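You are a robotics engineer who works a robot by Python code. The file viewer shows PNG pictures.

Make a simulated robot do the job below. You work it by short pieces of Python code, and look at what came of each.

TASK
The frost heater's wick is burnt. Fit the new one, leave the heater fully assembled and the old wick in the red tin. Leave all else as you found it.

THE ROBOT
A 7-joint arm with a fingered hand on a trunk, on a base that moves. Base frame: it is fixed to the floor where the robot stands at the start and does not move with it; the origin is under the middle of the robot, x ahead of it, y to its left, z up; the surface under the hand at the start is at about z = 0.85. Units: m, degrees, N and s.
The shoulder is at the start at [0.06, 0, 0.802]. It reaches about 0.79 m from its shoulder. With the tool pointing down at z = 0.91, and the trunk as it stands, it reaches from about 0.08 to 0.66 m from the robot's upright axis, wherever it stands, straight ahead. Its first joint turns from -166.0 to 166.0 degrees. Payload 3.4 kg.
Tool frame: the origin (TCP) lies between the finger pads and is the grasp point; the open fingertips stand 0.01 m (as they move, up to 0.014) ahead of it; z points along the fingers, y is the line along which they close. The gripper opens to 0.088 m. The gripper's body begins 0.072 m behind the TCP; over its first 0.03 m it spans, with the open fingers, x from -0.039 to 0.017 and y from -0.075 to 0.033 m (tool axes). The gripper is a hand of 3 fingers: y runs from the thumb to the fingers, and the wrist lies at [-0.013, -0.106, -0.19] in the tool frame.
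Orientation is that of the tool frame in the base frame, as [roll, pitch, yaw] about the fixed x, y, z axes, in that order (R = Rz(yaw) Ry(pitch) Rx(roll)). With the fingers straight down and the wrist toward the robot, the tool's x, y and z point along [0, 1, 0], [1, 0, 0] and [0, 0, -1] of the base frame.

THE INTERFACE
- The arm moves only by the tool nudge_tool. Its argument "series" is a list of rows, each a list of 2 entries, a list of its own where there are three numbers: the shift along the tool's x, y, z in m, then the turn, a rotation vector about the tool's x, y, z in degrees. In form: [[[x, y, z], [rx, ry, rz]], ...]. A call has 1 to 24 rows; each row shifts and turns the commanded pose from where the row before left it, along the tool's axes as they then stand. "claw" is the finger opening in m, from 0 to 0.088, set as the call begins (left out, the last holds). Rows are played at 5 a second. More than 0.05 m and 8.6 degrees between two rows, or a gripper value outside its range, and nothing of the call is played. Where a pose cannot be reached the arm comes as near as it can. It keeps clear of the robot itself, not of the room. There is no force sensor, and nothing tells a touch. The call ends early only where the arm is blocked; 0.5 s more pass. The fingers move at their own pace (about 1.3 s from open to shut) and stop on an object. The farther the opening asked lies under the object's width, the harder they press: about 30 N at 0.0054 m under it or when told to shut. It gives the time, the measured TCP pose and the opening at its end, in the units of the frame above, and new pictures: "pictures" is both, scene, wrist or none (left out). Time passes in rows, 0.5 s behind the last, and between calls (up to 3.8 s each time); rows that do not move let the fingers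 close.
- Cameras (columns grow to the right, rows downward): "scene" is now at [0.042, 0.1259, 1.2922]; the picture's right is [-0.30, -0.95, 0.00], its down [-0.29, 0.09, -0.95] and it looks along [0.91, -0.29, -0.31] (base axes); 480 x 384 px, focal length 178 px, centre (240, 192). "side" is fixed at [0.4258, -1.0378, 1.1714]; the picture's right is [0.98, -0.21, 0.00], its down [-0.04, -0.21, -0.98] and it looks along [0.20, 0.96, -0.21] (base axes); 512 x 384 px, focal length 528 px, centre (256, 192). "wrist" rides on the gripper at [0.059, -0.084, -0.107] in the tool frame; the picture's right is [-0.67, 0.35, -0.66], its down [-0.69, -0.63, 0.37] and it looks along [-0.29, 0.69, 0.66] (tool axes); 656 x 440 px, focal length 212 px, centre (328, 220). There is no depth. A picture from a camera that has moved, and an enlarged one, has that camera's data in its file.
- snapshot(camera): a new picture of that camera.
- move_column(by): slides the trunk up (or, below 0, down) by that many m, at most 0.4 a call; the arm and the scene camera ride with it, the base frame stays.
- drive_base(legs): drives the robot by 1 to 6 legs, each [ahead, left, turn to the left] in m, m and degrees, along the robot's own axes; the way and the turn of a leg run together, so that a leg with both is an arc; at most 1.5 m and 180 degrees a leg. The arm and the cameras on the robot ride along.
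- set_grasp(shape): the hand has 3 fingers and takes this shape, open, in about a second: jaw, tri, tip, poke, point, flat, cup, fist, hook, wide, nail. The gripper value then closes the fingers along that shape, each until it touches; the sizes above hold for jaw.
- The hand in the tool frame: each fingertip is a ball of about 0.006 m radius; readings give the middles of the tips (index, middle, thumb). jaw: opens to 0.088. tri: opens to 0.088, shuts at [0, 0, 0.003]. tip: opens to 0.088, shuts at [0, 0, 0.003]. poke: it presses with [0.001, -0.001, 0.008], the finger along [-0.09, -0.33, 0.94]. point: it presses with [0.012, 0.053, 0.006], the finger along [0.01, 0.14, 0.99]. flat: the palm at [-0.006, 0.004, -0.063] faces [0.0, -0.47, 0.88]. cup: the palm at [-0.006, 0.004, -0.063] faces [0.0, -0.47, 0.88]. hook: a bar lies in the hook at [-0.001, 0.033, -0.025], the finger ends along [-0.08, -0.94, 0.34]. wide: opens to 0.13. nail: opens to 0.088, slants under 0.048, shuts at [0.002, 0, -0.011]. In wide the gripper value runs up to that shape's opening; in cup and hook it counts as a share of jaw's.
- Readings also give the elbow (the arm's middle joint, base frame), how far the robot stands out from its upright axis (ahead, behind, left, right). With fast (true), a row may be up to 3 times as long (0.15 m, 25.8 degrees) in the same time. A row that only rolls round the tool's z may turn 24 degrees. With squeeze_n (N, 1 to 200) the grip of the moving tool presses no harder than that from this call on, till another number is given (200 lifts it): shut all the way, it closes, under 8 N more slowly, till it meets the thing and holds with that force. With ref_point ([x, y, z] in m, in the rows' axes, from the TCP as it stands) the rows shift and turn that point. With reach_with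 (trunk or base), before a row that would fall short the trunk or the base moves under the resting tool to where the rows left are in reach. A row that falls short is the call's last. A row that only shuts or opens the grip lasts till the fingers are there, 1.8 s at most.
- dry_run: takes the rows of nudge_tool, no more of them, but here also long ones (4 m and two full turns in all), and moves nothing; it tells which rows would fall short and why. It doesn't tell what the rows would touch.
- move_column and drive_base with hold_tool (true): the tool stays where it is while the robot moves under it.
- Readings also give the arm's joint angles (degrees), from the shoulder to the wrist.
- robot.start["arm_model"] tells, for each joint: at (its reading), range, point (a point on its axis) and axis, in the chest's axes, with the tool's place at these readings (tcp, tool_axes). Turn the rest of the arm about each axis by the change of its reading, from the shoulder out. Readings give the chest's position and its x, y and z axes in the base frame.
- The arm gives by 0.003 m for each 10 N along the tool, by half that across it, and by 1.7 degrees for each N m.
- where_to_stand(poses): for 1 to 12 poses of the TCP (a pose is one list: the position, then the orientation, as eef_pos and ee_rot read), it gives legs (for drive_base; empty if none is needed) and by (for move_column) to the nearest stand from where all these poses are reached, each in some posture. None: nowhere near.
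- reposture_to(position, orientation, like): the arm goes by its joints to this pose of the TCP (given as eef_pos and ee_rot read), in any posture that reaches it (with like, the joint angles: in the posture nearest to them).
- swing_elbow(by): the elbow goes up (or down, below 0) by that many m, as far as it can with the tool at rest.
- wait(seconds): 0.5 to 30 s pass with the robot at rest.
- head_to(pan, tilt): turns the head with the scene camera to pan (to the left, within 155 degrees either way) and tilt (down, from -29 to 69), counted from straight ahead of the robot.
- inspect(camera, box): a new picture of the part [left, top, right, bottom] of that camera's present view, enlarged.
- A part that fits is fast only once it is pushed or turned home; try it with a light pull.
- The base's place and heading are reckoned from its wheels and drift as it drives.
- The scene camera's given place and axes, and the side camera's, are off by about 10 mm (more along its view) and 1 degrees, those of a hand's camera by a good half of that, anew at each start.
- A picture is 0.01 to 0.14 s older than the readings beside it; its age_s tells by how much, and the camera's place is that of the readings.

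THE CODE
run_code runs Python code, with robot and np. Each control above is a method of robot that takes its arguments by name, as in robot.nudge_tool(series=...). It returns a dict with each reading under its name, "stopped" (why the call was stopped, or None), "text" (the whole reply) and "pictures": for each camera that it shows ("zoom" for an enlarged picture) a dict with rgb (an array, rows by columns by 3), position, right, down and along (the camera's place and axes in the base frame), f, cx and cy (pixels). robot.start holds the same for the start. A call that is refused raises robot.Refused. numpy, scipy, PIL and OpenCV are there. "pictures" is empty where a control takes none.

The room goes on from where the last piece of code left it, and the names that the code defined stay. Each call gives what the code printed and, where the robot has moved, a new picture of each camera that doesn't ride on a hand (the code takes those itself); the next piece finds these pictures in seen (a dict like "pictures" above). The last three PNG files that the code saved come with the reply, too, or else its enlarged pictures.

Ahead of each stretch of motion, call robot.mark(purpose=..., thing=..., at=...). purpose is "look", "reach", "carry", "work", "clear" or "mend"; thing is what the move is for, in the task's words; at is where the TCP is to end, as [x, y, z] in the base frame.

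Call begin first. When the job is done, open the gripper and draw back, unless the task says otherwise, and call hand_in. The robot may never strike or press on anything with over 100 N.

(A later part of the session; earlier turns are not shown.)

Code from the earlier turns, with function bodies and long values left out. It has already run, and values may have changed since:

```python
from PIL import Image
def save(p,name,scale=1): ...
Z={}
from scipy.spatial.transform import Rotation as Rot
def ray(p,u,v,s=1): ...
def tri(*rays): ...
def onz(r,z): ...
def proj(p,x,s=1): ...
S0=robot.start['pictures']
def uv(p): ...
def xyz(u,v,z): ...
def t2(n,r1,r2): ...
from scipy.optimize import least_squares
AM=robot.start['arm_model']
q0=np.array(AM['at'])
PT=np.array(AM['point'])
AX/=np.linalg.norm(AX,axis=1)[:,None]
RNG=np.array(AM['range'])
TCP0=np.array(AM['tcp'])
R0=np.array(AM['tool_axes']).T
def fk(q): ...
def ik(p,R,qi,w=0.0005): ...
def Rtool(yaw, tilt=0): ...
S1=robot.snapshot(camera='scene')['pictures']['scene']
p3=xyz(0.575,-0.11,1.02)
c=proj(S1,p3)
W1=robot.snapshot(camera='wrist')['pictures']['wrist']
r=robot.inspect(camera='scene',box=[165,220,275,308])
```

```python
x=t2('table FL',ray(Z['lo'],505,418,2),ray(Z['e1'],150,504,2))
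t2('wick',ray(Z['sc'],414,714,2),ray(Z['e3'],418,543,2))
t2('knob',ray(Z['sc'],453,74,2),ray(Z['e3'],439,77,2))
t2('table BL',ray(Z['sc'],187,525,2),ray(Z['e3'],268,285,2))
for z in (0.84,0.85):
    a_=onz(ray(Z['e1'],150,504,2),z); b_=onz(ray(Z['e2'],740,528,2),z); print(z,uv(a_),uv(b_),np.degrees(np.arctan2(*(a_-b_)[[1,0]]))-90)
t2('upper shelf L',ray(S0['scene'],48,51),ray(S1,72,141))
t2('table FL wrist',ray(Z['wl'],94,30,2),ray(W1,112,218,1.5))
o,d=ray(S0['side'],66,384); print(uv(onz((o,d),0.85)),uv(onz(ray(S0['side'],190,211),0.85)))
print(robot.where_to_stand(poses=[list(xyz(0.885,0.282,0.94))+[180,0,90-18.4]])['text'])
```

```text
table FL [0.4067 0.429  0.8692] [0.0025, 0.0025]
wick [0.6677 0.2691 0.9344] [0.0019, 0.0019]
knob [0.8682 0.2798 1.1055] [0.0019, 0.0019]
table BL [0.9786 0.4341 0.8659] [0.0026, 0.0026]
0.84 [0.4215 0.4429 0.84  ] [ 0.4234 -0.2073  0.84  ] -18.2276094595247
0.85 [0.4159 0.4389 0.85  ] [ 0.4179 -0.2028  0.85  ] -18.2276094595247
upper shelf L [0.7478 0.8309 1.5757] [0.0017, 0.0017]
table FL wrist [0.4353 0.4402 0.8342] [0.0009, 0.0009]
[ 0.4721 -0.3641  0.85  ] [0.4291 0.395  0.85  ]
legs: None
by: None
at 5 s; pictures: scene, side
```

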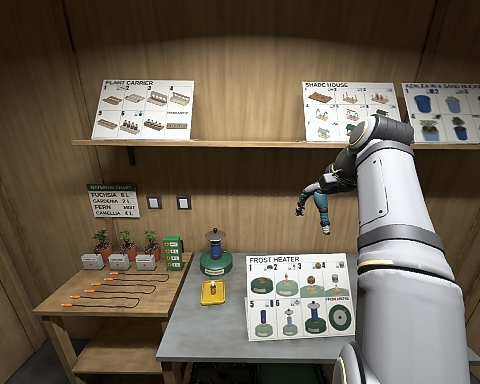

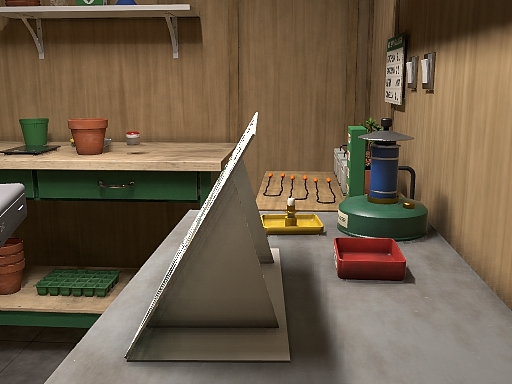

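```python
def eul(R): return list(Rot.from_matrix(R).as_euler('xyz',degrees=True))
for tilt,yaw in ((10,-25),(20,-40),(35,-50),(50,-55)):
    print(tilt,robot.where_to_stand(poses=[list(xyz(0.875,0.282,0.94))+eul(Rtool(yaw-18.4,tilt))])['text'].replace('\n',' '))
# observations: (point, camera kind, picture, u, v, scale, sigma px at shown scale)
OBS=[
('FL','scene',Z['lo'],505,418,2,2),('FL','scene',Z['e1'],150,504,2,2),('FL','wrist',Z['wl'],94,30,2,2),('FL','wrist',W1,112,218,1.5,1.5),('FL','side',S0['side'],380,420,2,1.5),
('BL','scene',Z['sc'],187,525,2,3),('BL','scene',Z['e3'],268,285,2,2),
('knob','scene',Z['sc'],453,74,2,3),('knob','scene',Z['e3'],439,77,2,2),('knob','side',Z['sd'],525,66,2,3),('knob','wrist',Z['wl'],735,68,2,3),('knob','wrist',W1,440,185,1.5,2),
('wick','scene',Z['sc'],414,714,2,3),('wick','scene',Z['e3'],418,543,2,2),('wick','side',Z['sd2'],497,222,2,3),('wick','wrist',Z['wl'],541,182,2,2),('wick','wrist',W1,334,250,1.5,1.5),
('fill','scene',Z['sc'],588,443,2,3),('fill','scene',Z['e3'],521,265,2,2),('fill','side',Z['sd'],695,714,2,3),
('bTL','scene',Z['lo'],883,52,2,2),('bTL','scene',Z['e3'],710,318,2,2),('bTL','wrist',Z['wl'],737,155,2,2),('bTL','wrist',W1,397,277,1.5,1.5),
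('bBL','scene',Z['lo'],893,374,2,2),('bBL','wrist',Z['wl'],427,403,2,2),('bBL','wrist',W1,267,376,1.5,1.5),
('bBR','wrist',Z['wl'],708,767,2,2),('bBR','wrist',W1,411,550,1.5,1.5),('bBR','side',S0['side'],251,714,2,2),('bBR','scene',Z['e2'],912,302,2,6),
('bTR','side',S0['side'],514,224,2,2),('bTR','scene',S1,345,253.2,1,0.7),
('wFR','scene',Z['lo'],564,303,2,2),('wFR','scene',Z['e1'],265,88,2,3),('wFR','wrist',Z['wl'],326,66,2,3),('wFR','wrist',W1,222,198,1.5,2),
('thumb','side',S0['side'],161,280,2,2),('thumb','scene',S0['scene'],328.6,232.3,1,0.7),
]
KNOWN={'thumb':np.array([0.3833,-0.1607,1.0805])+Rtool(0)@np.array([-0.0001,-0.0498,0.0006])}
SIG={'scene':(0.008,0.8),'side':(0.008,0.8),'wrist':(0.004,0.45),'side2':(0.02,1.5)}
def corr(p,e):
    q=dict(p); M=np.array([p['right'],p['down'],p['along']]).T
    q['position']=np.array(p['position'])+M@e[:3]
    M2=M@Rot.from_rotvec(np.radians(e[3:6])).as_matrix()
    q['right'],q['down'],q['along']=M2.T
    return q
def BA(OBS,KNOWN,kinds,extra=None,prior=None):
    names=sorted({o[0] for o in OBS if o[0] not in KNOWN})
    x0=np.concatenate([np.zeros(6*len(kinds))]+[tri(*[ray(o[2],o[3],o[4],o[5]) for o in OBS if o[0]==n])[0] for n in names])
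    def un(x):
        E={k:x[6*i:6*i+6] for i,k in enumerate(kinds)}
        P={n:x[6*len(kinds)+3*i:6*len(kinds)+3*i+3] for i,n in enumerate(names)}; P.update(KNOWN); return E,P
    def f(x):
        E,P=un(x); r=[]
        for n,k,p,u,v,s,sg in OBS: r+=list((proj(corr(p,E[k]),P[n],s)-[u,v])/sg)
        for k in kinds: r+=list(E[k][:3]/SIG[k][0])+list(E[k][3:]/SIG[k][1])
        if extra: r+=extra(P)
        return np.array(r)
    s=least_squares(f,x0,loss='soft_l1'); E,P=un(s.x)
    C=np.linalg.inv(s.jac.T@s.jac); sd=un(np.sqrt(np.diag(C)))[1]
    return E,P,s.fun,sd
E,P,res,sd=BA(OBS,KNOWN,['scene','side','wrist'],lambda P:[(P['FL'][2]-P['BL'][2])/0.001,(P['FL'][2]+0.003-P['bBL'][2])/0.002,(P['bBR'][2]-P['bBL'][2])/0.001])
print(E); 
for n in P: print(n,uv(P[n]),sd[n])
print(np.round(res[:2*len(OBS)].reshape(-1,2),1).tolist())
```

```text
10 legs: [[0.225, 0.15, 0.0], [0.0, 0.0, -15.0]] by: 0.0
20 legs: [[0.225, 0.15, 0.0], [0.0, 0.0, -15.0]] by: 0.0
35 legs: [[0.225, 0.15, 0.0], [0.0, 0.0, -15.0]] by: 0.0
50 legs: [[0.225, 0.15, 0.0], [0.0, 0.0, -15.0]] by: 0.0
{'scene': array([-0.0043,  0.0081,  0.024 ,  0.4045, -0.5662, -0.9876]), 'side': array([-0.0012,  0.0052,  0.0018,  0.5852,  0.3663,  0.0982]), 'wrist': array([ 0.0031, -0.0059, -0.0118, -0.0003,  0.1981, -0.3211])}
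BL [1.002  0.4465 0.8519] [0.0073 0.0059 0.0025]
FL [0.4276 0.4326 0.8519] [0.0036 0.0038 0.0023]
bBL [0.4845 0.1089 0.856 ] [0.0029 0.0032 0.0022]
bBR [ 0.5219 -0.3076  0.8562] [0.0026 0.0038 0.0022]
bTL [0.6324 0.123  1.1173] [0.0033 0.0036 0.003 ]
bTR [ 0.6732 -0.2917  1.137 ] [0.003  0.005  0.0026]
fill [0.9359 0.248  0.9238] [0.0035 0.0051 0.0035]
knob [0.8886 0.2928 1.0949] [0.0033 0.0049 0.0034]
wFR [0.5863 0.4583 0.8485] [0.0049 0.0044 0.0042]
wick [0.6906 0.2771 0.9212] [0.0028 0.004  0.0026]
thumb [ 0.3672 -0.0473  1.0799] [ 0.3335 -0.1608  1.0799]
[[-0.1, 0.3], [0.1, -0.8], [-0.9, -0.2], [0.1, 1.3], [-0.2, 0.3], [-0.2, 0.2], [0.2, -0.1], [0.2, -0.3], [-0.3, 0.2], [0.0, 0.1], [0.1, -0.1], [0.3, 0.2], [0.2, 0.2], [-0.4, 0.7], [0.2, -0.3], [0.4, -0.3], [0.5, 0.5], [0.1, -0.1], [-0.1, -0.1], [-0.1, 0.1], [0.2, 0.8], [-0.1, -0.0], [0.2, -0.3], [0.1, 0.2], [0.3, 1.2], [0.4, -1.0], [0.0, 0.1], [-0.6, -1.0], [-0.5, 0.9], [0.1, 0.0], [1.6, -0.5], [-0.2, 0.3], [-0.1, -5.7], [-0.1, -0.9], [-0.3, 0.4], [0.5, -0.0], [0.1, 1.0], [-0.1, -0.3], [-0.3, -0.0]]
at 5 s; pictures: scene, side
```

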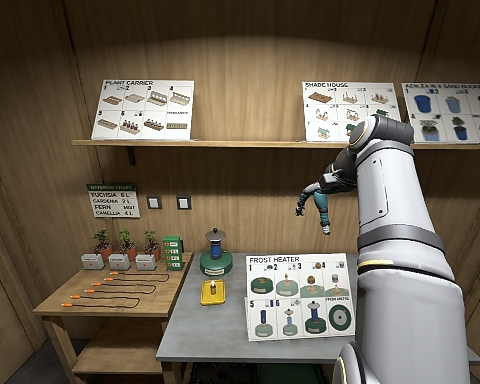

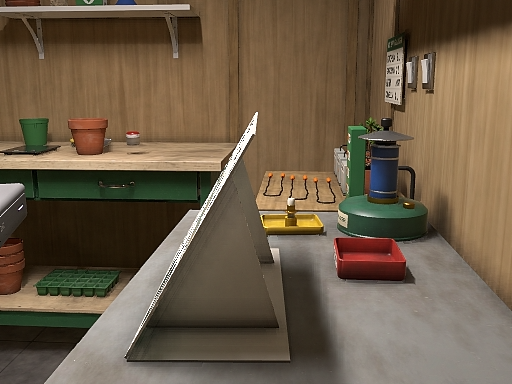

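```python
a_=onz(ray(corr(Z['e1'],E['scene']),150,504,2),0.851); b_=onz(ray(corr(Z['e2'],E['scene']),740,528,2),0.851)
c_=onz(ray(corr(S0['side'],E['side']),178,768/1.0,2),0.851)
print(uv(a_),uv(b_),uv(c_),np.degrees(np.arctan2(*(a_-b_)[[1,0]]))-90)
P0=dict(P); E0=dict(E)
HD=-17.0
a=np.radians(HD); U=np.array([np.cos(a),np.sin(a),0]); V=np.array([-np.sin(a),np.cos(a),0])
for n in P: print(n,uv(P[n]))
edge=uv(P['FL'])[0]; kv=uv(P['knob'])[1]
tgt=xyz(edge-0.30,kv+0.04,0)[:2]-np.array([0.0017,-0.0033])
th=np.radians(HD); d=Rot.from_euler('z',-th/2).as_matrix()[:2,:2]@tgt/(np.sin(th/2)/(th/2))
print(tgt,d)
r=robot.drive_base(legs=[[float(d[0]),float(d[1]),HD]]); print(r['text'])
r=robot.head_to(pan=-12,tilt=45); print(r['text'])
```

```text
[0.4277 0.4328 0.851 ] [ 0.4435 -0.1979  0.851 ] [ 0.4991 -0.3579  0.851 ] -16.95651565814461
BL [1.0126 0.4219 0.8519]
FL [0.4381 0.422  0.8519]
bBL [0.487 0.097 0.856]
bBR [ 0.5143 -0.3202  0.8562]
bTL [0.6352 0.1076 1.1173]
bTR [ 0.6658 -0.3081  1.137 ]
fill [0.9417 0.2251 0.9238]
knob [0.8955 0.271  1.0949]
wFR [0.5973 0.4439 0.8485]
wick [0.6971 0.2601 0.9212]
thumb [ 0.3659 -0.0563  1.0799]
[0.2213 0.2603] [0.181  0.2913]
time_s: 6.6
eef_pos: [0.5466, -0.0015, 1.3896]
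ee_rot: [-179.8, 0.2, 73.0]
opening: 0.0876
shape: jaw
fingertips: [[0.006, 0.0491, 0.0027], [-0.0082, 0.0506, 0.003], [-0.0001, -0.0498, 0.0006]]
joint angles: [23.6, 2.9, -16.3, 51.1, 23.5, 95.4, -30.9]
elbow: [0.3114, 0.2064, 1.3693]
trunk travel left (down, up): [-0.584, 0.006]
robot x, y, heading: [0.226, 0.2643, -16.9]
stands out: [0.448, 0.252, 0.27, 0.263]
chest position: [0.2273, 0.2633, 1.1101]
chest axes: [[0.9565, -0.2918, -0.0009], [0.2918, 0.9565, -0.0023], [0.0015, 0.0019, 1.0]]
head pan, tilt: [-17.6, 18.0]
time_s: 7.9
eef_pos: [0.543, -0.0036, 1.3912]
ee_rot: [-179.9, 0.1, 73.0]
opening: 0.0876
shape: jaw
fingertips: [[0.006, 0.0491, 0.0027], [-0.0082, 0.0506, 0.003], [-0.0001, -0.0498, 0.0006]]
joint angles: [23.5, 2.8, -16.3, 51.2, 23.4, 95.4, -30.8]
elbow: [0.3094, 0.2066, 1.3698]
trunk travel left (down, up): [-0.584, 0.006]
robot x, y, heading: [0.226, 0.2643, -16.9]
stands out: [0.446, 0.252, 0.27, 0.263]
chest position: [0.2239, 0.2607, 1.1114]
chest axes: [[0.9565, -0.2918, 0.0006], [0.2918, 0.9565, -0.0003], [-0.0004, 0.0004, 1.0]]
head pan, tilt: [-11.9, 44.9]
at 8 s; pictures: scene, side
```

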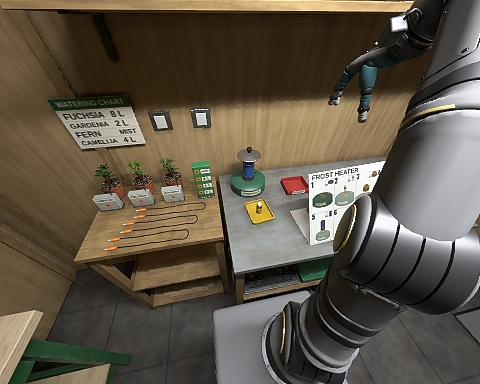

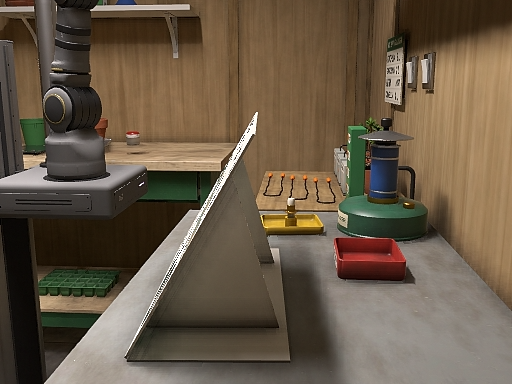

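```python
W2=robot.snapshot(camera='wrist')['pictures']['wrist']; save(W2,'a.png',2)
S2=seen['scene']
r=robot.inspect(camera='scene',box=[190,130,320,234]); Z['f1']=r['pictures']['zoom']; save(Z['f1'],'b.png',2)
r=robot.inspect(camera='scene',box=[200,240,325,340]); Z['f2']=r['pictures']['zoom']; save(Z['f2'],'c.png',2)
print({k:v for k,v in S2.items() if k!='rgb'})
```

```text
{'position': array([0.2932, 0.3854, 1.5536]), 'right': array([-0.4834, -0.8754,  0.0002]), 'down': array([-0.6178,  0.341 , -0.7086]), 'along': array([ 0.6202, -0.3426, -0.7056]), 'f': 177.6, 'cx': 240.0, 'cy': 192.0, 'age_s': 0.038}
at 8 s; pictures: a.png, b.png, c.png
```

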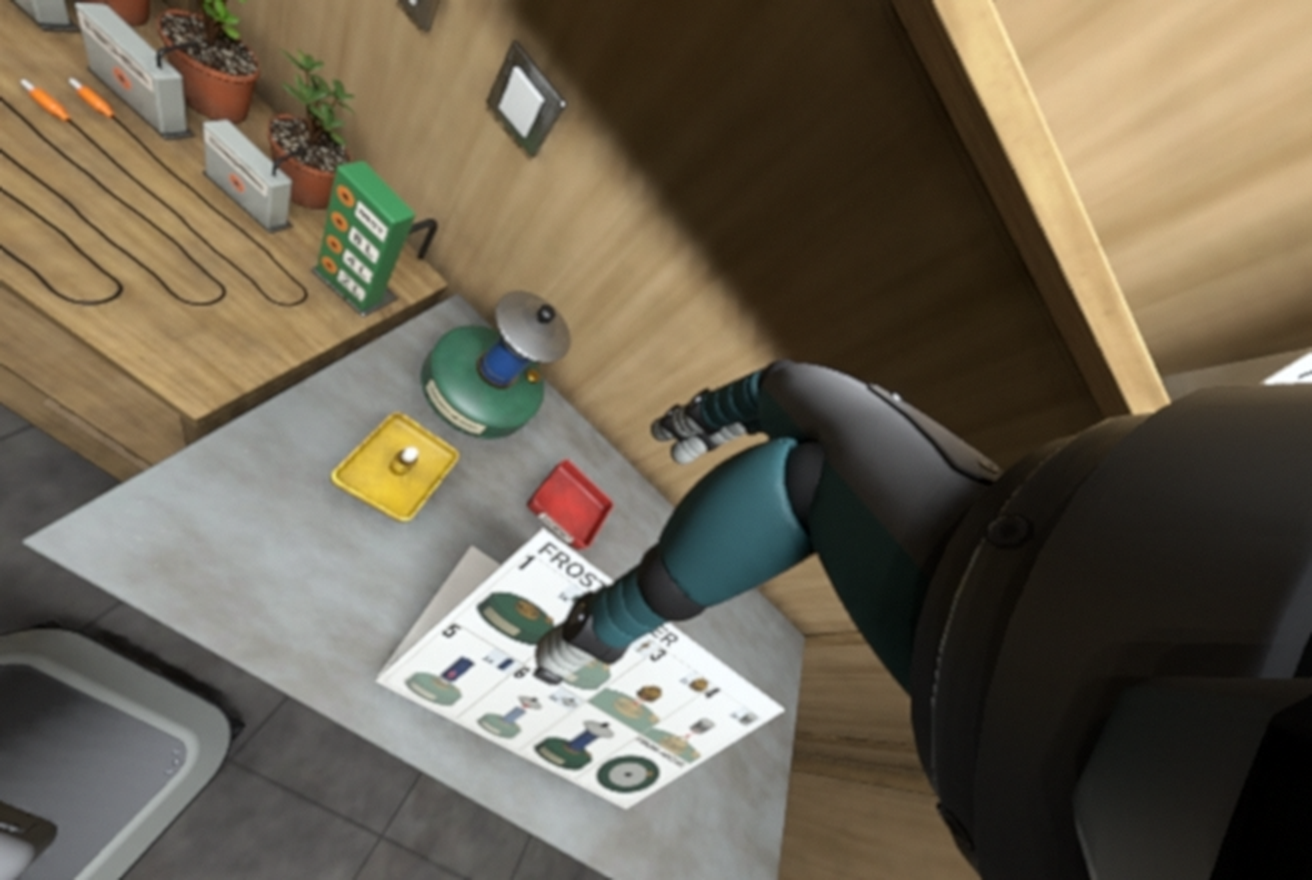

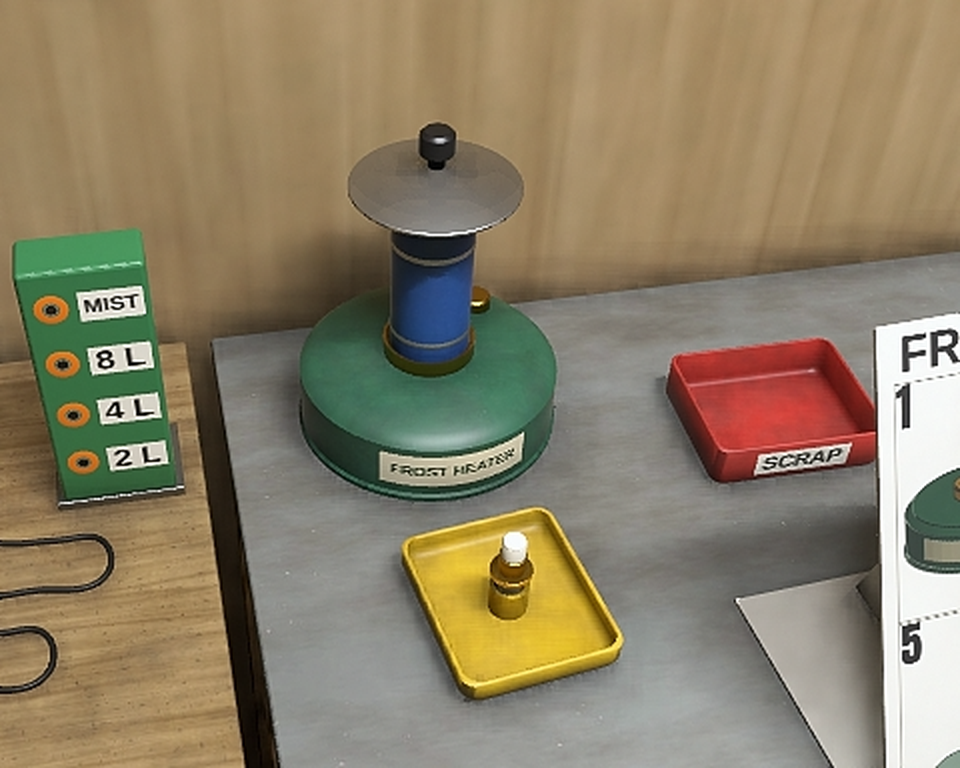

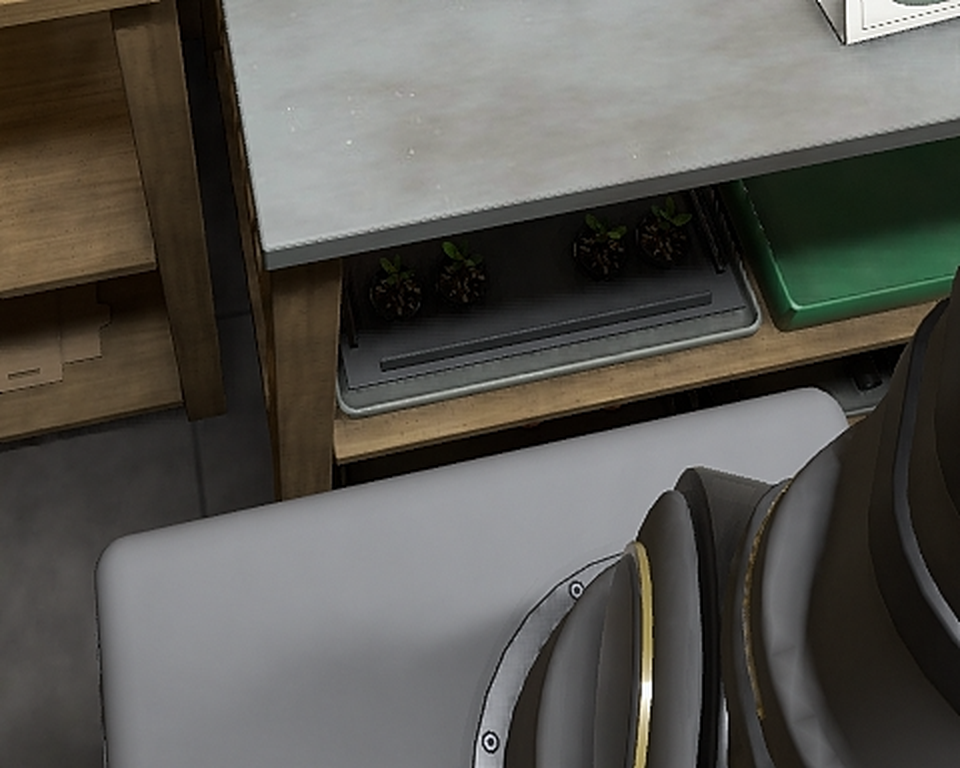

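```python
OBS2=[('FL','scene',Z['f2'],264,254,2,2),('FL','wrist',W2,23,542,2,2),
('BL','scene',Z['f1'],212,340,2,2),('BL','wrist',W2,456,293,2,3),
('knob','scene',Z['f1'],438,131,2,2),('knob','wrist',W2,548,313,2,2),
('wick','scene',Z['f1'],515,540,2,2),('wick','wrist',W2,410,455,2,2),
('bTL','scene',Z['f1'],874,327,2,2),('bTL','wrist',W2,543,528,2,2),
('bBL','scene',Z['f2'],846,43,2,2),('bBL','wrist',W2,376,680,2,2),
('bBR','wrist',W2,625,809,2,2),('bTR','wrist',W2,784,710,2,2),('wFR','wrist',W2,193,420,2,3),
('shelf','scene',Z['f2'],335,460,2,3),('shelf','scene',Z['lo'],615,730,2,3),
('foot','scene',Z['f1'],736,599,2,2),('foot','wrist',W2,473,546,2,2),('foot','scene',Z['e3'],693,676,2,2),('foot','side',S0['side'],559,496,2,2),
]
OB1=[o for o in OBS if not(o[0]=='bTR' and o[1]=='scene')]
def shiftcam(p,g,c):
    # g=(dx,dy,dth): odometry error about centre c
    Rz=Rot.from_euler('z',g[2],degrees=True).as_matrix(); q=dict(p)
    q['position']=Rz@(np.array(p['position'])-c)+c+np.array([g[0],g[1],0])
    for k in('right','down','along'): q[k]=Rz@np.array(p[k])
    return q
def BA2(groups,KNOWN,extra=None,kinds=('scene','side','wrist'),Einit=None):
    # groups: list of (obs, centre or None); None = reference frame
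    allo=[o for g,c in groups for o in g]
    names=sorted({o[0] for o in allo if o[0] not in KNOWN}); ng=len(groups); nk=6*len(kinds)
    x0=np.concatenate([np.zeros(nk+3*ng)]+[tri(*[ray(o[2],o[3],o[4],o[5]) for o in allo if o[0]==n])[0] for n in names])
    def un(x):
        E={k:x[6*i:6*i+6] for i,k in enumerate(kinds)}; G=x[nk:nk+3*ng].reshape(-1,3)
        P={n:x[nk+3*ng+3*i:nk+3*ng+3*i+3] for i,n in enumerate(names)}; return E,G,P
    def f(x):
        E,G,P=un(x); P.update(KNOWN); r=[]
        for (g,c),gg in zip(groups,G):
            for n,k,p,u,v,s,sg in g:
                q=corr(p,E[k])
                if c is not None: q=shiftcam(q,gg,c)
                r+=list((proj(q,P[n],s)-[u,v])/sg)
        for k in kinds: r+=list(E[k][:3]/np.array([1,1,2])/SIG[k][0])+list(E[k][3:]/SIG[k][1])
        for gg in G: r+=list(gg/np.array([0.006,0.006,0.6]))
        if extra: r+=extra(P)
        return np.array(r)
    s=least_squares(f,x0,loss='soft_l1',x_scale='jac'); E,G,P=un(s.x)
    sd=un(np.sqrt(np.diag(np.linalg.inv(s.jac.T@s.jac))))
    return E,G,P,[(o[0],o[1],round(a,1),round(b,1)) for o,(a,b) in zip(allo,s.fun[:2*len(allo)].reshape(-1,2).tolist()) if abs(a)>1.5 or abs(b)>1.5],sd
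ex=lambda P:[(P['FL'][2]-P['BL'][2])/0.001,(P['FL'][2]+0.003-P['bBL'][2])/0.002,(P['bBR'][2]-P['bBL'][2])/0.001]
C2=np.array([0.226,0.2643,0])
E,G,P,res,sd=BA2([(OB1,None),(OBS2,C2)],KNOWN,ex)
print(E,G,res)
for n in P: print(n,uv(P[n]),sd[2][n])
print('robot',uv(C2+[G[1][0],G[1][1],0]))
w=shiftcam(corr(W2,E['wrist']),G[1],C2)
for z in (0.03,0.15,0.3): print(z,[uv(onz(ray(w,*q,2),z))[:2] for q in [(50,627),(110,650),(180,688),(222,715),(243,725),(100,628)]])
```

```text
{'scene': array([-0.0035,  0.0077,  0.0251,  0.4186, -0.5464, -0.8443]), 'side': array([-0.0057,  0.0048,  0.0019,  0.5895,  0.6361,  0.0834]), 'wrist': array([ 0.0052, -0.0066, -0.0123, -0.1261,  0.1182, -0.3121])} [[ 0.     -0.     -0.    ]
 [-0.0018 -0.0016  0.1748]] [('bBR', 'scene', 2.9, -0.4), ('FL', 'scene', -0.0, -1.8), ('bTR', 'wrist', 0.9, -3.5)]
BL [1.0148 0.4215 0.8526] [0.0045 0.0038 0.0024]
FL [0.4396 0.4223 0.8525] [0.0021 0.0026 0.0022]
bBL [0.4874 0.0961 0.8574] [0.002  0.0024 0.0021]
bBR [ 0.5135 -0.3214  0.8576] [0.0023 0.0032 0.0021]
bTL [0.637  0.107  1.1178] [0.0021 0.0025 0.0021]
bTR [ 0.6625 -0.2915  1.1367] [0.0037 0.0078 0.0023]
fill [0.9426 0.2243 0.9246] [0.0028 0.0033 0.0027]
foot [0.677  0.1087 0.8562] [0.0026 0.0031 0.0026]
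knob [0.8964 0.27   1.0957] [0.0025 0.003  0.0025]
shelf [0.4491 0.3771 0.4315] [0.0042 0.0035 0.0103]
wFR [0.599  0.4441 0.8493] [0.0038 0.0031 0.0038]
wick [0.6982 0.2595 0.9219] [0.002  0.0026 0.0021]
robot [0.1376 0.3168 0.    ]
0.03 [array([0.3619, 0.5175]), array([0.3726, 0.4151]), array([0.3713, 0.2667]), array([0.3647, 0.1643]), array([0.3661, 0.1162]), array([0.3938, 0.4608])]
0.15 [array([0.3678, 0.4932]), array([0.3776, 0.3991]), array([0.3764, 0.2627]), array([0.3704, 0.1686]), array([0.3717, 0.1244]), array([0.3971, 0.4411])]
0.3 [array([0.3752, 0.4628]), array([0.3839, 0.3791]), array([0.3828, 0.2577]), array([0.3774, 0.1739]), array([0.3786, 0.1346]), array([0.4013, 0.4165])]
at 8 s; pictures: none, as the robot has not moved
```

```python
r=robot.drive_base(legs=[[0.044,0,0]]); print(r['text'])
LAST=r
W3=robot.snapshot(camera='wrist')['pictures']['wrist']; save(W3,'a.png',2)
r=robot.inspect(camera='scene',box=[190,135,320,239]); Z['g1']=r['pictures']['zoom']; save(Z['g1'],'b.png',2)
r=robot.inspect(camera='scene',box=[200,240,325,340]); Z['g2']=r['pictures']['zoom']; save(Z['g2'],'c.png',2)
```

```text
time_s: 8.9
eef_pos: [0.5851, -0.0165, 1.3916]
ee_rot: [179.9, 0.0, 73.1]
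opening: 0.0876
shape: jaw
fingertips: [[0.006, 0.0491, 0.0027], [-0.0082, 0.0506, 0.003], [-0.0001, -0.0498, 0.0006]]
joint angles: [23.5, 2.8, -16.3, 51.1, 23.4, 95.4, -30.8]
elbow: [0.3531, 0.1913, 1.3685]
trunk travel left (down, up): [-0.584, 0.006]
robot x, y, heading: [0.2702, 0.2462, -16.8]
stands out: [0.444, 0.273, 0.27, 0.264]
chest position: [0.2662, 0.2486, 1.1119]
chest axes: [[0.9565, -0.2916, 0.0018], [0.2916, 0.9565, -0.0003], [-0.0016, 0.0008, 1.0]]
head pan, tilt: [-11.9, 44.9]
at 9 s; pictures: scene, side, a.png, b.png, c.png
```

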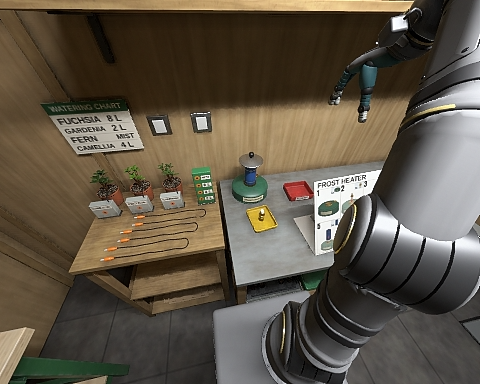

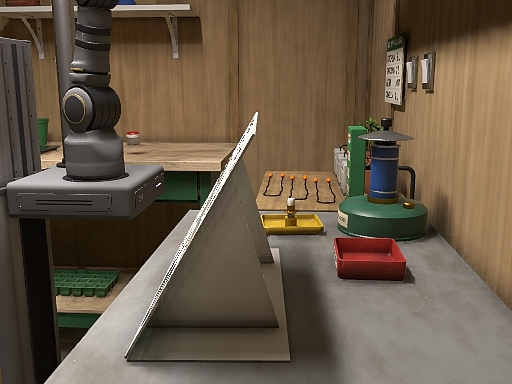

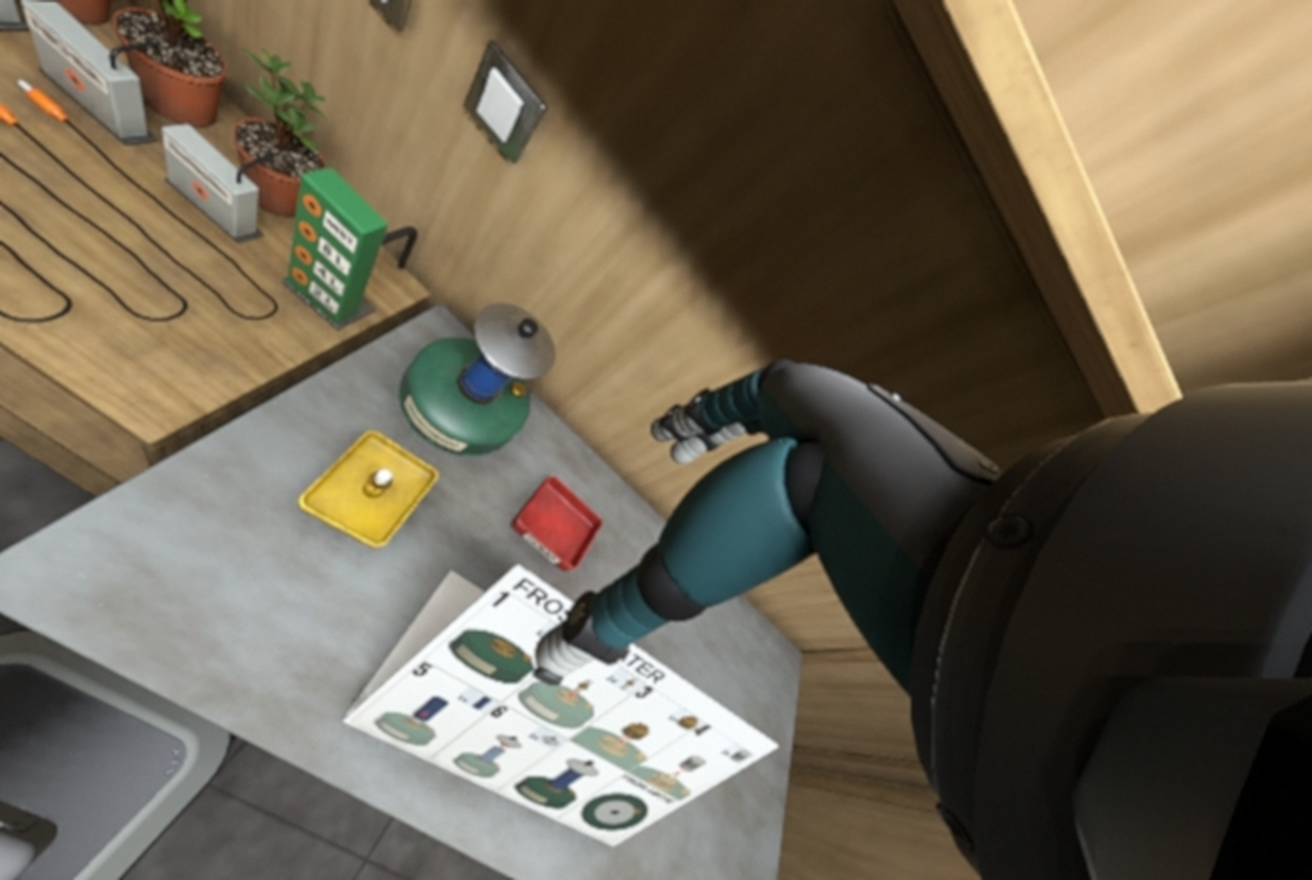

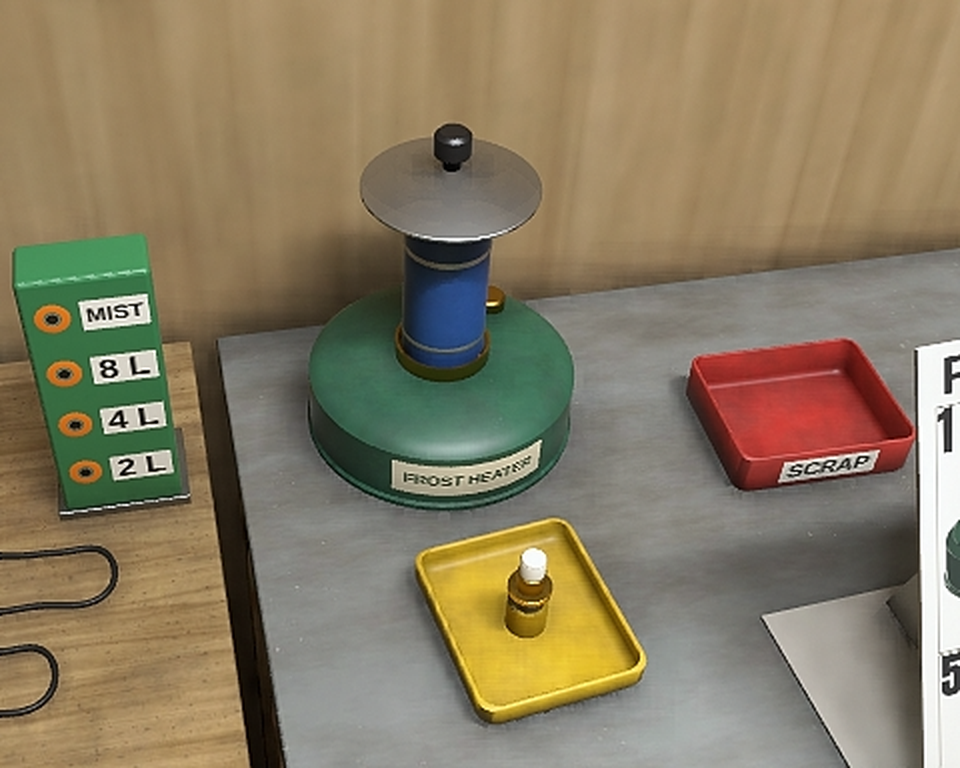

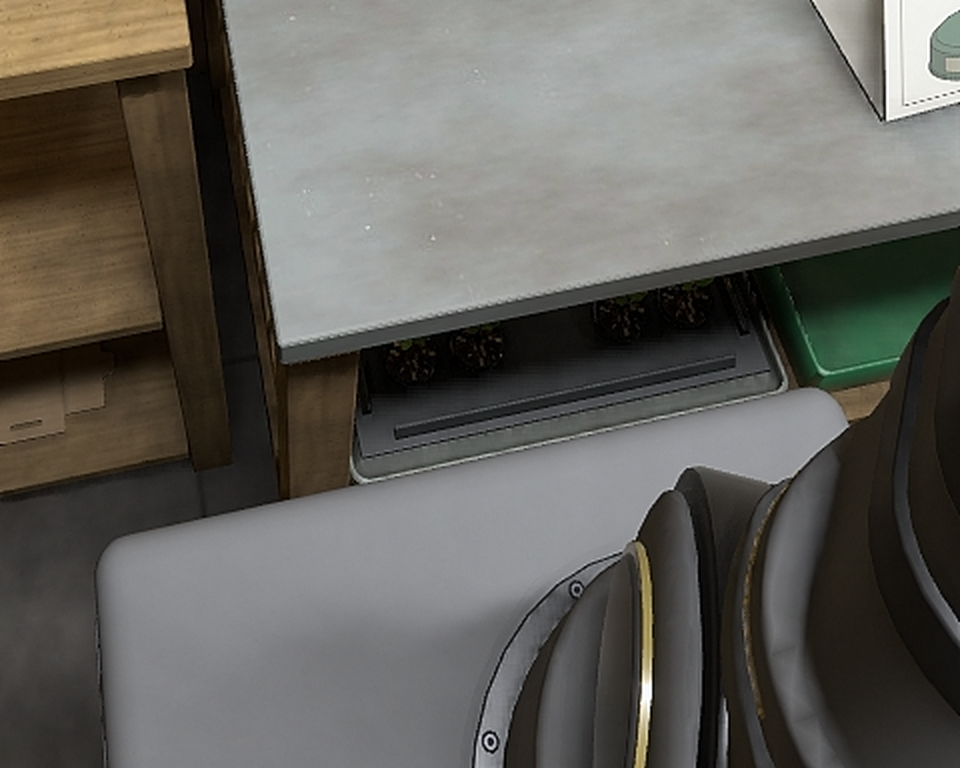

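```python
OBS3=[('FL','scene',Z['g2'],280,348,2,2),
('BL','scene',Z['g1'],217,339,2,2),('BL','wrist',W3,440,305,2,3),
('knob','scene',Z['g1'],454,132,2,2),('knob','wrist',W3,529,327,2,2),
('wick','scene',Z['g1'],534,557,2,2),('wick','wrist',W3,384,476,2,2),
('bTL','scene',Z['g1'],915,347,2,2),('bTL','wrist',W3,517,564,2,2),
('bBL','scene',Z['g2'],886,121,2,2),('bBL','wrist',W3,344,719,2,2),
('bBR','wrist',W3,613,846,2,2),('wFR','wrist',W3,150,446,2,3),('fill','wrist',W3,519,389,2,2),
('foot','scene',Z['g1'],762,617,2,2),('foot','wrist',W3,452,570,2,2),
('tinBL','scene',Z['g1'],692,358,2,4),('tinBL','side',S0['side'],787,477,2,2),('tinBL','wrist',W3,553,476,2,2),
('tinFL','scene',Z['g1'],741,463,2,4),('tinFL','side',S0['side'],668,477,2,2),('tinFL','wrist',W3,513,522,2,2),
('tinFR','scene',Z['g1'],916,436,2,4),('tinFR','side',S0['side'],675,520,2,2),('tinFR','wrist',W3,567,568,2,2),
('tinBR','scene',Z['g1'],850,339,2,4),('tinBR','side',S0['side'],813,523,2,2),('tinBR','wrist',W3,602,521,2,2)]
REF=[o for o in OBS3 if o[1]!='side']+[o for o in OB1 if o[0]=='thumb']
G1=[o for o in OBS3 if o[1]=='side']+[o for o in OB1 if o[0] not in('thumb','bTR')]
G2=[o for o in OBS2 if o[0]!='bTR']
C3=np.array([0.2702,0.2462,0])
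E,G,P,res,sd=BA2([(REF,None),(G1,C3),(G2,C3)],KNOWN,ex)
print(E,G,res)
for n in P: print(n,uv(P[n]),sd[2][n])
def cam(p,k):
    q=corr(p,E[k]); return shiftcam(q,G[1],C3) if k=='side' else q
def RT(yaw,tilt=0): return Rtool(yaw+HD,tilt)
def meas(r): return np.array(r['eef_pos']),Rot.from_euler('xyz',r['ee_rot'],degrees=True).as_matrix()
CP,CR=meas(LAST)
def rows_between(p0,R0_,p1,R1,step=0.03,ang=7.0,n=None):
    rv=Rot.from_matrix(R0_.T@R1).as_rotvec()
    if n is None: n=max(1,int(np.ceil(np.linalg.norm(p1-p0)/step-1e-6)),int(np.ceil(np.degrees(np.linalg.norm(rv))/ang-1e-6)))
    return [(p0+(p1-p0)*i/n,R0_@Rot.from_rotvec(rv*i/n).as_matrix()) for i in range(1,n+1)]
def to_rows(poses,p,R):
    out=[]
    for p1,R1 in poses:
        out.append([[float(x) for x in R.T@(p1-p)],[float(x) for x in np.degrees(Rot.from_matrix(R.T@R1).as_rotvec())]]); p,R=p1,R1
    return out
def dry(ws):
    poses=[];p,R=CP,CR
    for p1,R1 in ws: poses.append((p1,R1))
    return robot.dry_run(series=to_rows(poses,CP,CR))['text']
K=uv(P['knob'])
for yaw,tilt in ((-8,0),(-25,12),(-35,20),(-45,30)):
    print(yaw,tilt,dry([(xyz(K[0],K[1],1.15),RT(yaw,tilt)),(xyz(K[0],K[1],1.087),RT(yaw,tilt)),(xyz(K[0],K[1],1.01),RT(yaw,tilt)),(xyz(K[0],K[1],0.94),RT(yaw,tilt))]))
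```

```text
{'scene': array([-0.0015,  0.0082,  0.0264,  0.3712, -0.7166, -0.9071]), 'side': array([-0.0009,  0.003 , -0.0006,  0.4351,  0.3952,  0.18  ]), 'wrist': array([ 0.005 , -0.0057, -0.0119, -0.1033,  0.1327, -0.3857])} [[-0.     -0.     -0.    ]
 [ 0.002   0.0017 -0.0923]
 [-0.     -0.      0.0822]] [('tinFR', 'scene', -1.0, 1.7), ('tinFR', 'wrist', 2.0, 1.0), ('bBR', 'scene', 3.3, -0.2), ('FL', 'scene', 0.2, -1.7), ('FL', 'wrist', -1.6, 0.4)]
BL [1.0154 0.4233 0.8514] [0.0037 0.0029 0.0023]
FL [0.4406 0.4232 0.8514] [0.0014 0.002  0.0021]
bBL [0.4884 0.0975 0.8567] [0.0017 0.0022 0.002 ]
bBR [ 0.5147 -0.3204  0.8571] [0.0026 0.0031 0.002 ]
bTL [0.6383 0.1084 1.1168] [0.0016 0.0021 0.0019]
fill [0.9447 0.2262 0.9227] [0.0023 0.0026 0.0025]
foot [0.6785 0.1099 0.8545] [0.0018 0.0025 0.0025]
knob [0.8982 0.2716 1.094 ] [0.002  0.0023 0.0023]
shelf [0.4507 0.3786 0.4283] [0.0043 0.0031 0.0103]
tinBL [0.8896 0.0832 0.887 ] [0.0027 0.0032 0.0029]
tinBR [ 0.8888 -0.0408  0.8858] [0.0028 0.0033 0.0027]
tinFL [0.7815 0.0883 0.8837] [0.0024 0.0031 0.0027]
tinFR [ 0.7794 -0.0359  0.8846] [0.0028 0.0044 0.0029]
wFR [0.6003 0.4455 0.8478] [0.0029 0.0025 0.0035]
wick [0.6997 0.2609 0.9206] [0.0016 0.0021 0.002 ]
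-8 0 would fall short: row 1, 2 (row 1: the arm is stretched; short by 0.047 m and 1.0 degrees; another posture of the arm reaches the last pose; with reach_with the robot looks for a place from which the rows are in reach)
fingertips at the last pose, as now bent (base frame): [[0.987, -0.021, 0.937], [0.982, -0.034, 0.936], [0.895, 0.016, 0.938]]
-25 12 would fall short: row 1 (row 1: the arm is stretched; short by 0.02 m and 1.0 degrees; another posture of the arm reaches the last pose; with reach_with the robot looks for a place from which the rows are in reach)
fingertips at the last pose, as now bent (base frame): [[0.98, -0.034, 0.938], [0.972, -0.044, 0.934], [0.903, 0.029, 0.938]]
-35 20 every row is in reach
fingertips at the last pose, as now bent (base frame): [[0.975, -0.04, 0.939], [0.965, -0.049, 0.933], [0.91, 0.035, 0.938]]
-45 30 every row is in reach
fingertips at the last pose, as now bent (base frame): [[0.968, -0.046, 0.94], [0.958, -0.052, 0.932], [0.917, 0.04, 0.938]]
at 9 s; pictures: scene, side
```

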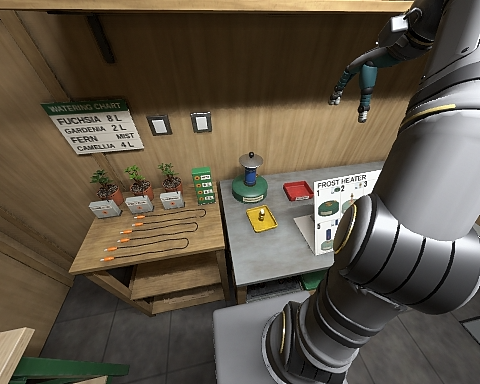

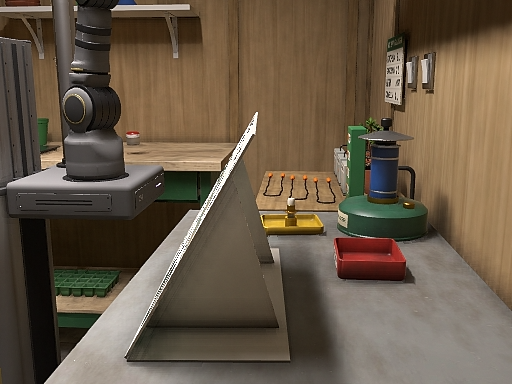

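```python
from scipy.spatial.transform import Slerp
GT=np.array([-0.0015,0,0.003])   # middle of a round part between thumb and the two fingers (tool axes)
def pose(u,v,z,yaw,tilt):
    R=RT(yaw,tilt); return xyz(u,v,z)-R@GT,R
def path(ws,vmax=0.04,amax=0.014,rnd=0.03,vend=0.008,wmax=7.0):
    """smooth path through waypoints [(p,R)], corners rounded, eased at both ends"""
    pts=[CP]+[w[0] for w in ws]; Rs=[CR]+[w[1] for w in ws]
    L=[max(np.linalg.norm(pts[i+1]-pts[i]),np.degrees(Rot.from_matrix(Rs[i].T@Rs[i+1]).magnitude())/wmax*vmax,1e-6) for i in range(len(ws))]
    S=np.r_[0,np.cumsum(L)]; sl=Slerp(S,Rot.from_matrix(np.array(Rs))); pa=np.array(pts)
    lin=lambda s:np.array([np.interp(s,S,pa[:,k]) for k in range(3)])
    def at(s):
        for i in range(1,len(S)-1):
            d=min(rnd,L[i-1]*0.5,L[i]*0.5)
            if abs(s-S[i])<d:
                t=(s-S[i]+d)/(2*d); return (1-t)**2*lin(S[i]-d)+2*t*(1-t)*pa[i]+t*t*lin(S[i]+d)
        return lin(s)
    for n in range(1,80):
        st=np.array([min(vmax,vend+amax*i,vend+amax*(n-1-i)) for i in range(n)])
        if st.sum()>=S[-1]-1e-9: break
    ss=np.minimum(np.cumsum(st)*S[-1]/st.sum(),S[-1])
    return [(at(s),sl(s).as_matrix()) for s in ss]
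def show(r):
    p,R=meas(r); print('t',r['time_s'],'stopped',r['stopped'],'G',uv(p+R@GT),'err mm',np.round(uv(p-CP)*1000,1),'deg',np.round(np.degrees(Rot.from_matrix(R@CR.T).as_rotvec()),1),'open',r['opening'],'q',r['joint angles'],'elbow',uv(np.array(r['elbow'])),'chest z',r['chest position'][2]); print('  tips',r['fingertips'])
def play(poses,**kw):
    global CP,CR,LAST
    assert len(poses)<=24,len(poses)
    r=robot.nudge_tool(series=to_rows(poses,CP,CR),**kw); LAST=r
    CP,CR=poses[-1]; show(r)
    if r['stopped']:
        print(r['text']); CP,CR=meas(r); raise RuntimeError('stopped')
    return r
def go(ws,claw=None,squeeze_n=None,check=True,**kw):
    ps=path(ws,**kw); k={}
    if claw is not None:k['claw']=claw
    if squeeze_n is not None:k['squeeze_n']=squeeze_n
    if check:
        t=robot.dry_run(series=to_rows(ps,CP,CR))['text']
        if 'every row is in reach' not in t: raise RuntimeError(t)
    return play(ps,**k)
def grip(claw,squeeze_n=None):
    k={} if squeeze_n is None else {'squeeze_n':squeeze_n}
    return play([(CP,CR)],claw=claw,**k)
def zoom(camera,x,half,name=None,scale=2):
    base=robot.snapshot(camera=camera)['pictures'][camera]; H,W=base['rgb'].shape[:2]
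    q=cam(base,camera); c=proj(q,x); h=half*base['f']/((x-q['position'])@q['along']); w=h*W/H
    l=int(np.clip(c[0]-w,0,W-2*w)); t=int(np.clip(c[1]-h,0,H-2*h))
    p=robot.inspect(camera=camera,box=[max(l,0),max(t,0),min(W,int(l+2*w)),min(H,int(t+2*h))])['pictures']['zoom']
    if name: save(p,name,scale)
    return p
from PIL import ImageDraw
def tips(r=None):
    r=r or LAST; p,R=meas(r); return [p+R@np.array(t) for t in r['fingertips']]
def look(x,half=0.05,marks=(),tag=None,hw=None):
    out={}
    for k,nm in (('side','a.png'),('scene','b.png'),('wrist','c.png')):
        p=zoom(k,x,max(half,0.1) if k=='scene' else (hw or half) if k=='wrist' else half); out[k]=p
        im=Image.fromarray(p['rgb']); im=im.resize((im.width*2,im.height*2),Image.LANCZOS); d=ImageDraw.Draw(im); q=cam(p,k)
        for t in tips():
            c=proj(q,t,2); d.ellipse([c[0]-2,c[1]-2,c[0]+2,c[1]+2],fill=(255,0,255))
        for m in marks:
            c=proj(q,m,2); d.line([c[0]-6,c[1],c[0]+6,c[1]],fill=(0,255,255)); d.line([c[0],c[1]-6,c[0],c[1]+6],fill=(0,255,255))
        im.save(nm)
    out['r']=LAST
    if tag: Z[tag]=out
    return out
YH,TH=-40,22
w=pose(K[0],K[1],1.118,YH,TH)
robot.mark(purpose='reach',thing="the frost heater's hat",at=[float(x) for x in pose(K[0],K[1],1.085,YH,TH)[0]])
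go([pose(K[0]-0.03,K[1]-0.005,1.155,YH,TH),w],claw=0.052)
look(xyz(K[0],K[1],1.105),0.055,[P['knob']],'h1');
```

```text
t 12.7 stopped None G [0.8989 0.2715 1.1169] err mm [ 0.6 -0.  -1.1] deg [ 0.   0.  -0.2] open 0.0531 q [-0.4, 46.4, -10.7, 45.7, 1.7, 46.5, 42.9] elbow [0.4565 0.3092 1.2672] chest z 1.1107
  tips [[0.0052, 0.0321, 0.0037], [-0.0087, 0.0312, 0.0024], [-0.0001, -0.033, 0.0027]]
at 13 s; pictures: scene, side, a.png, b.png, c.png
```

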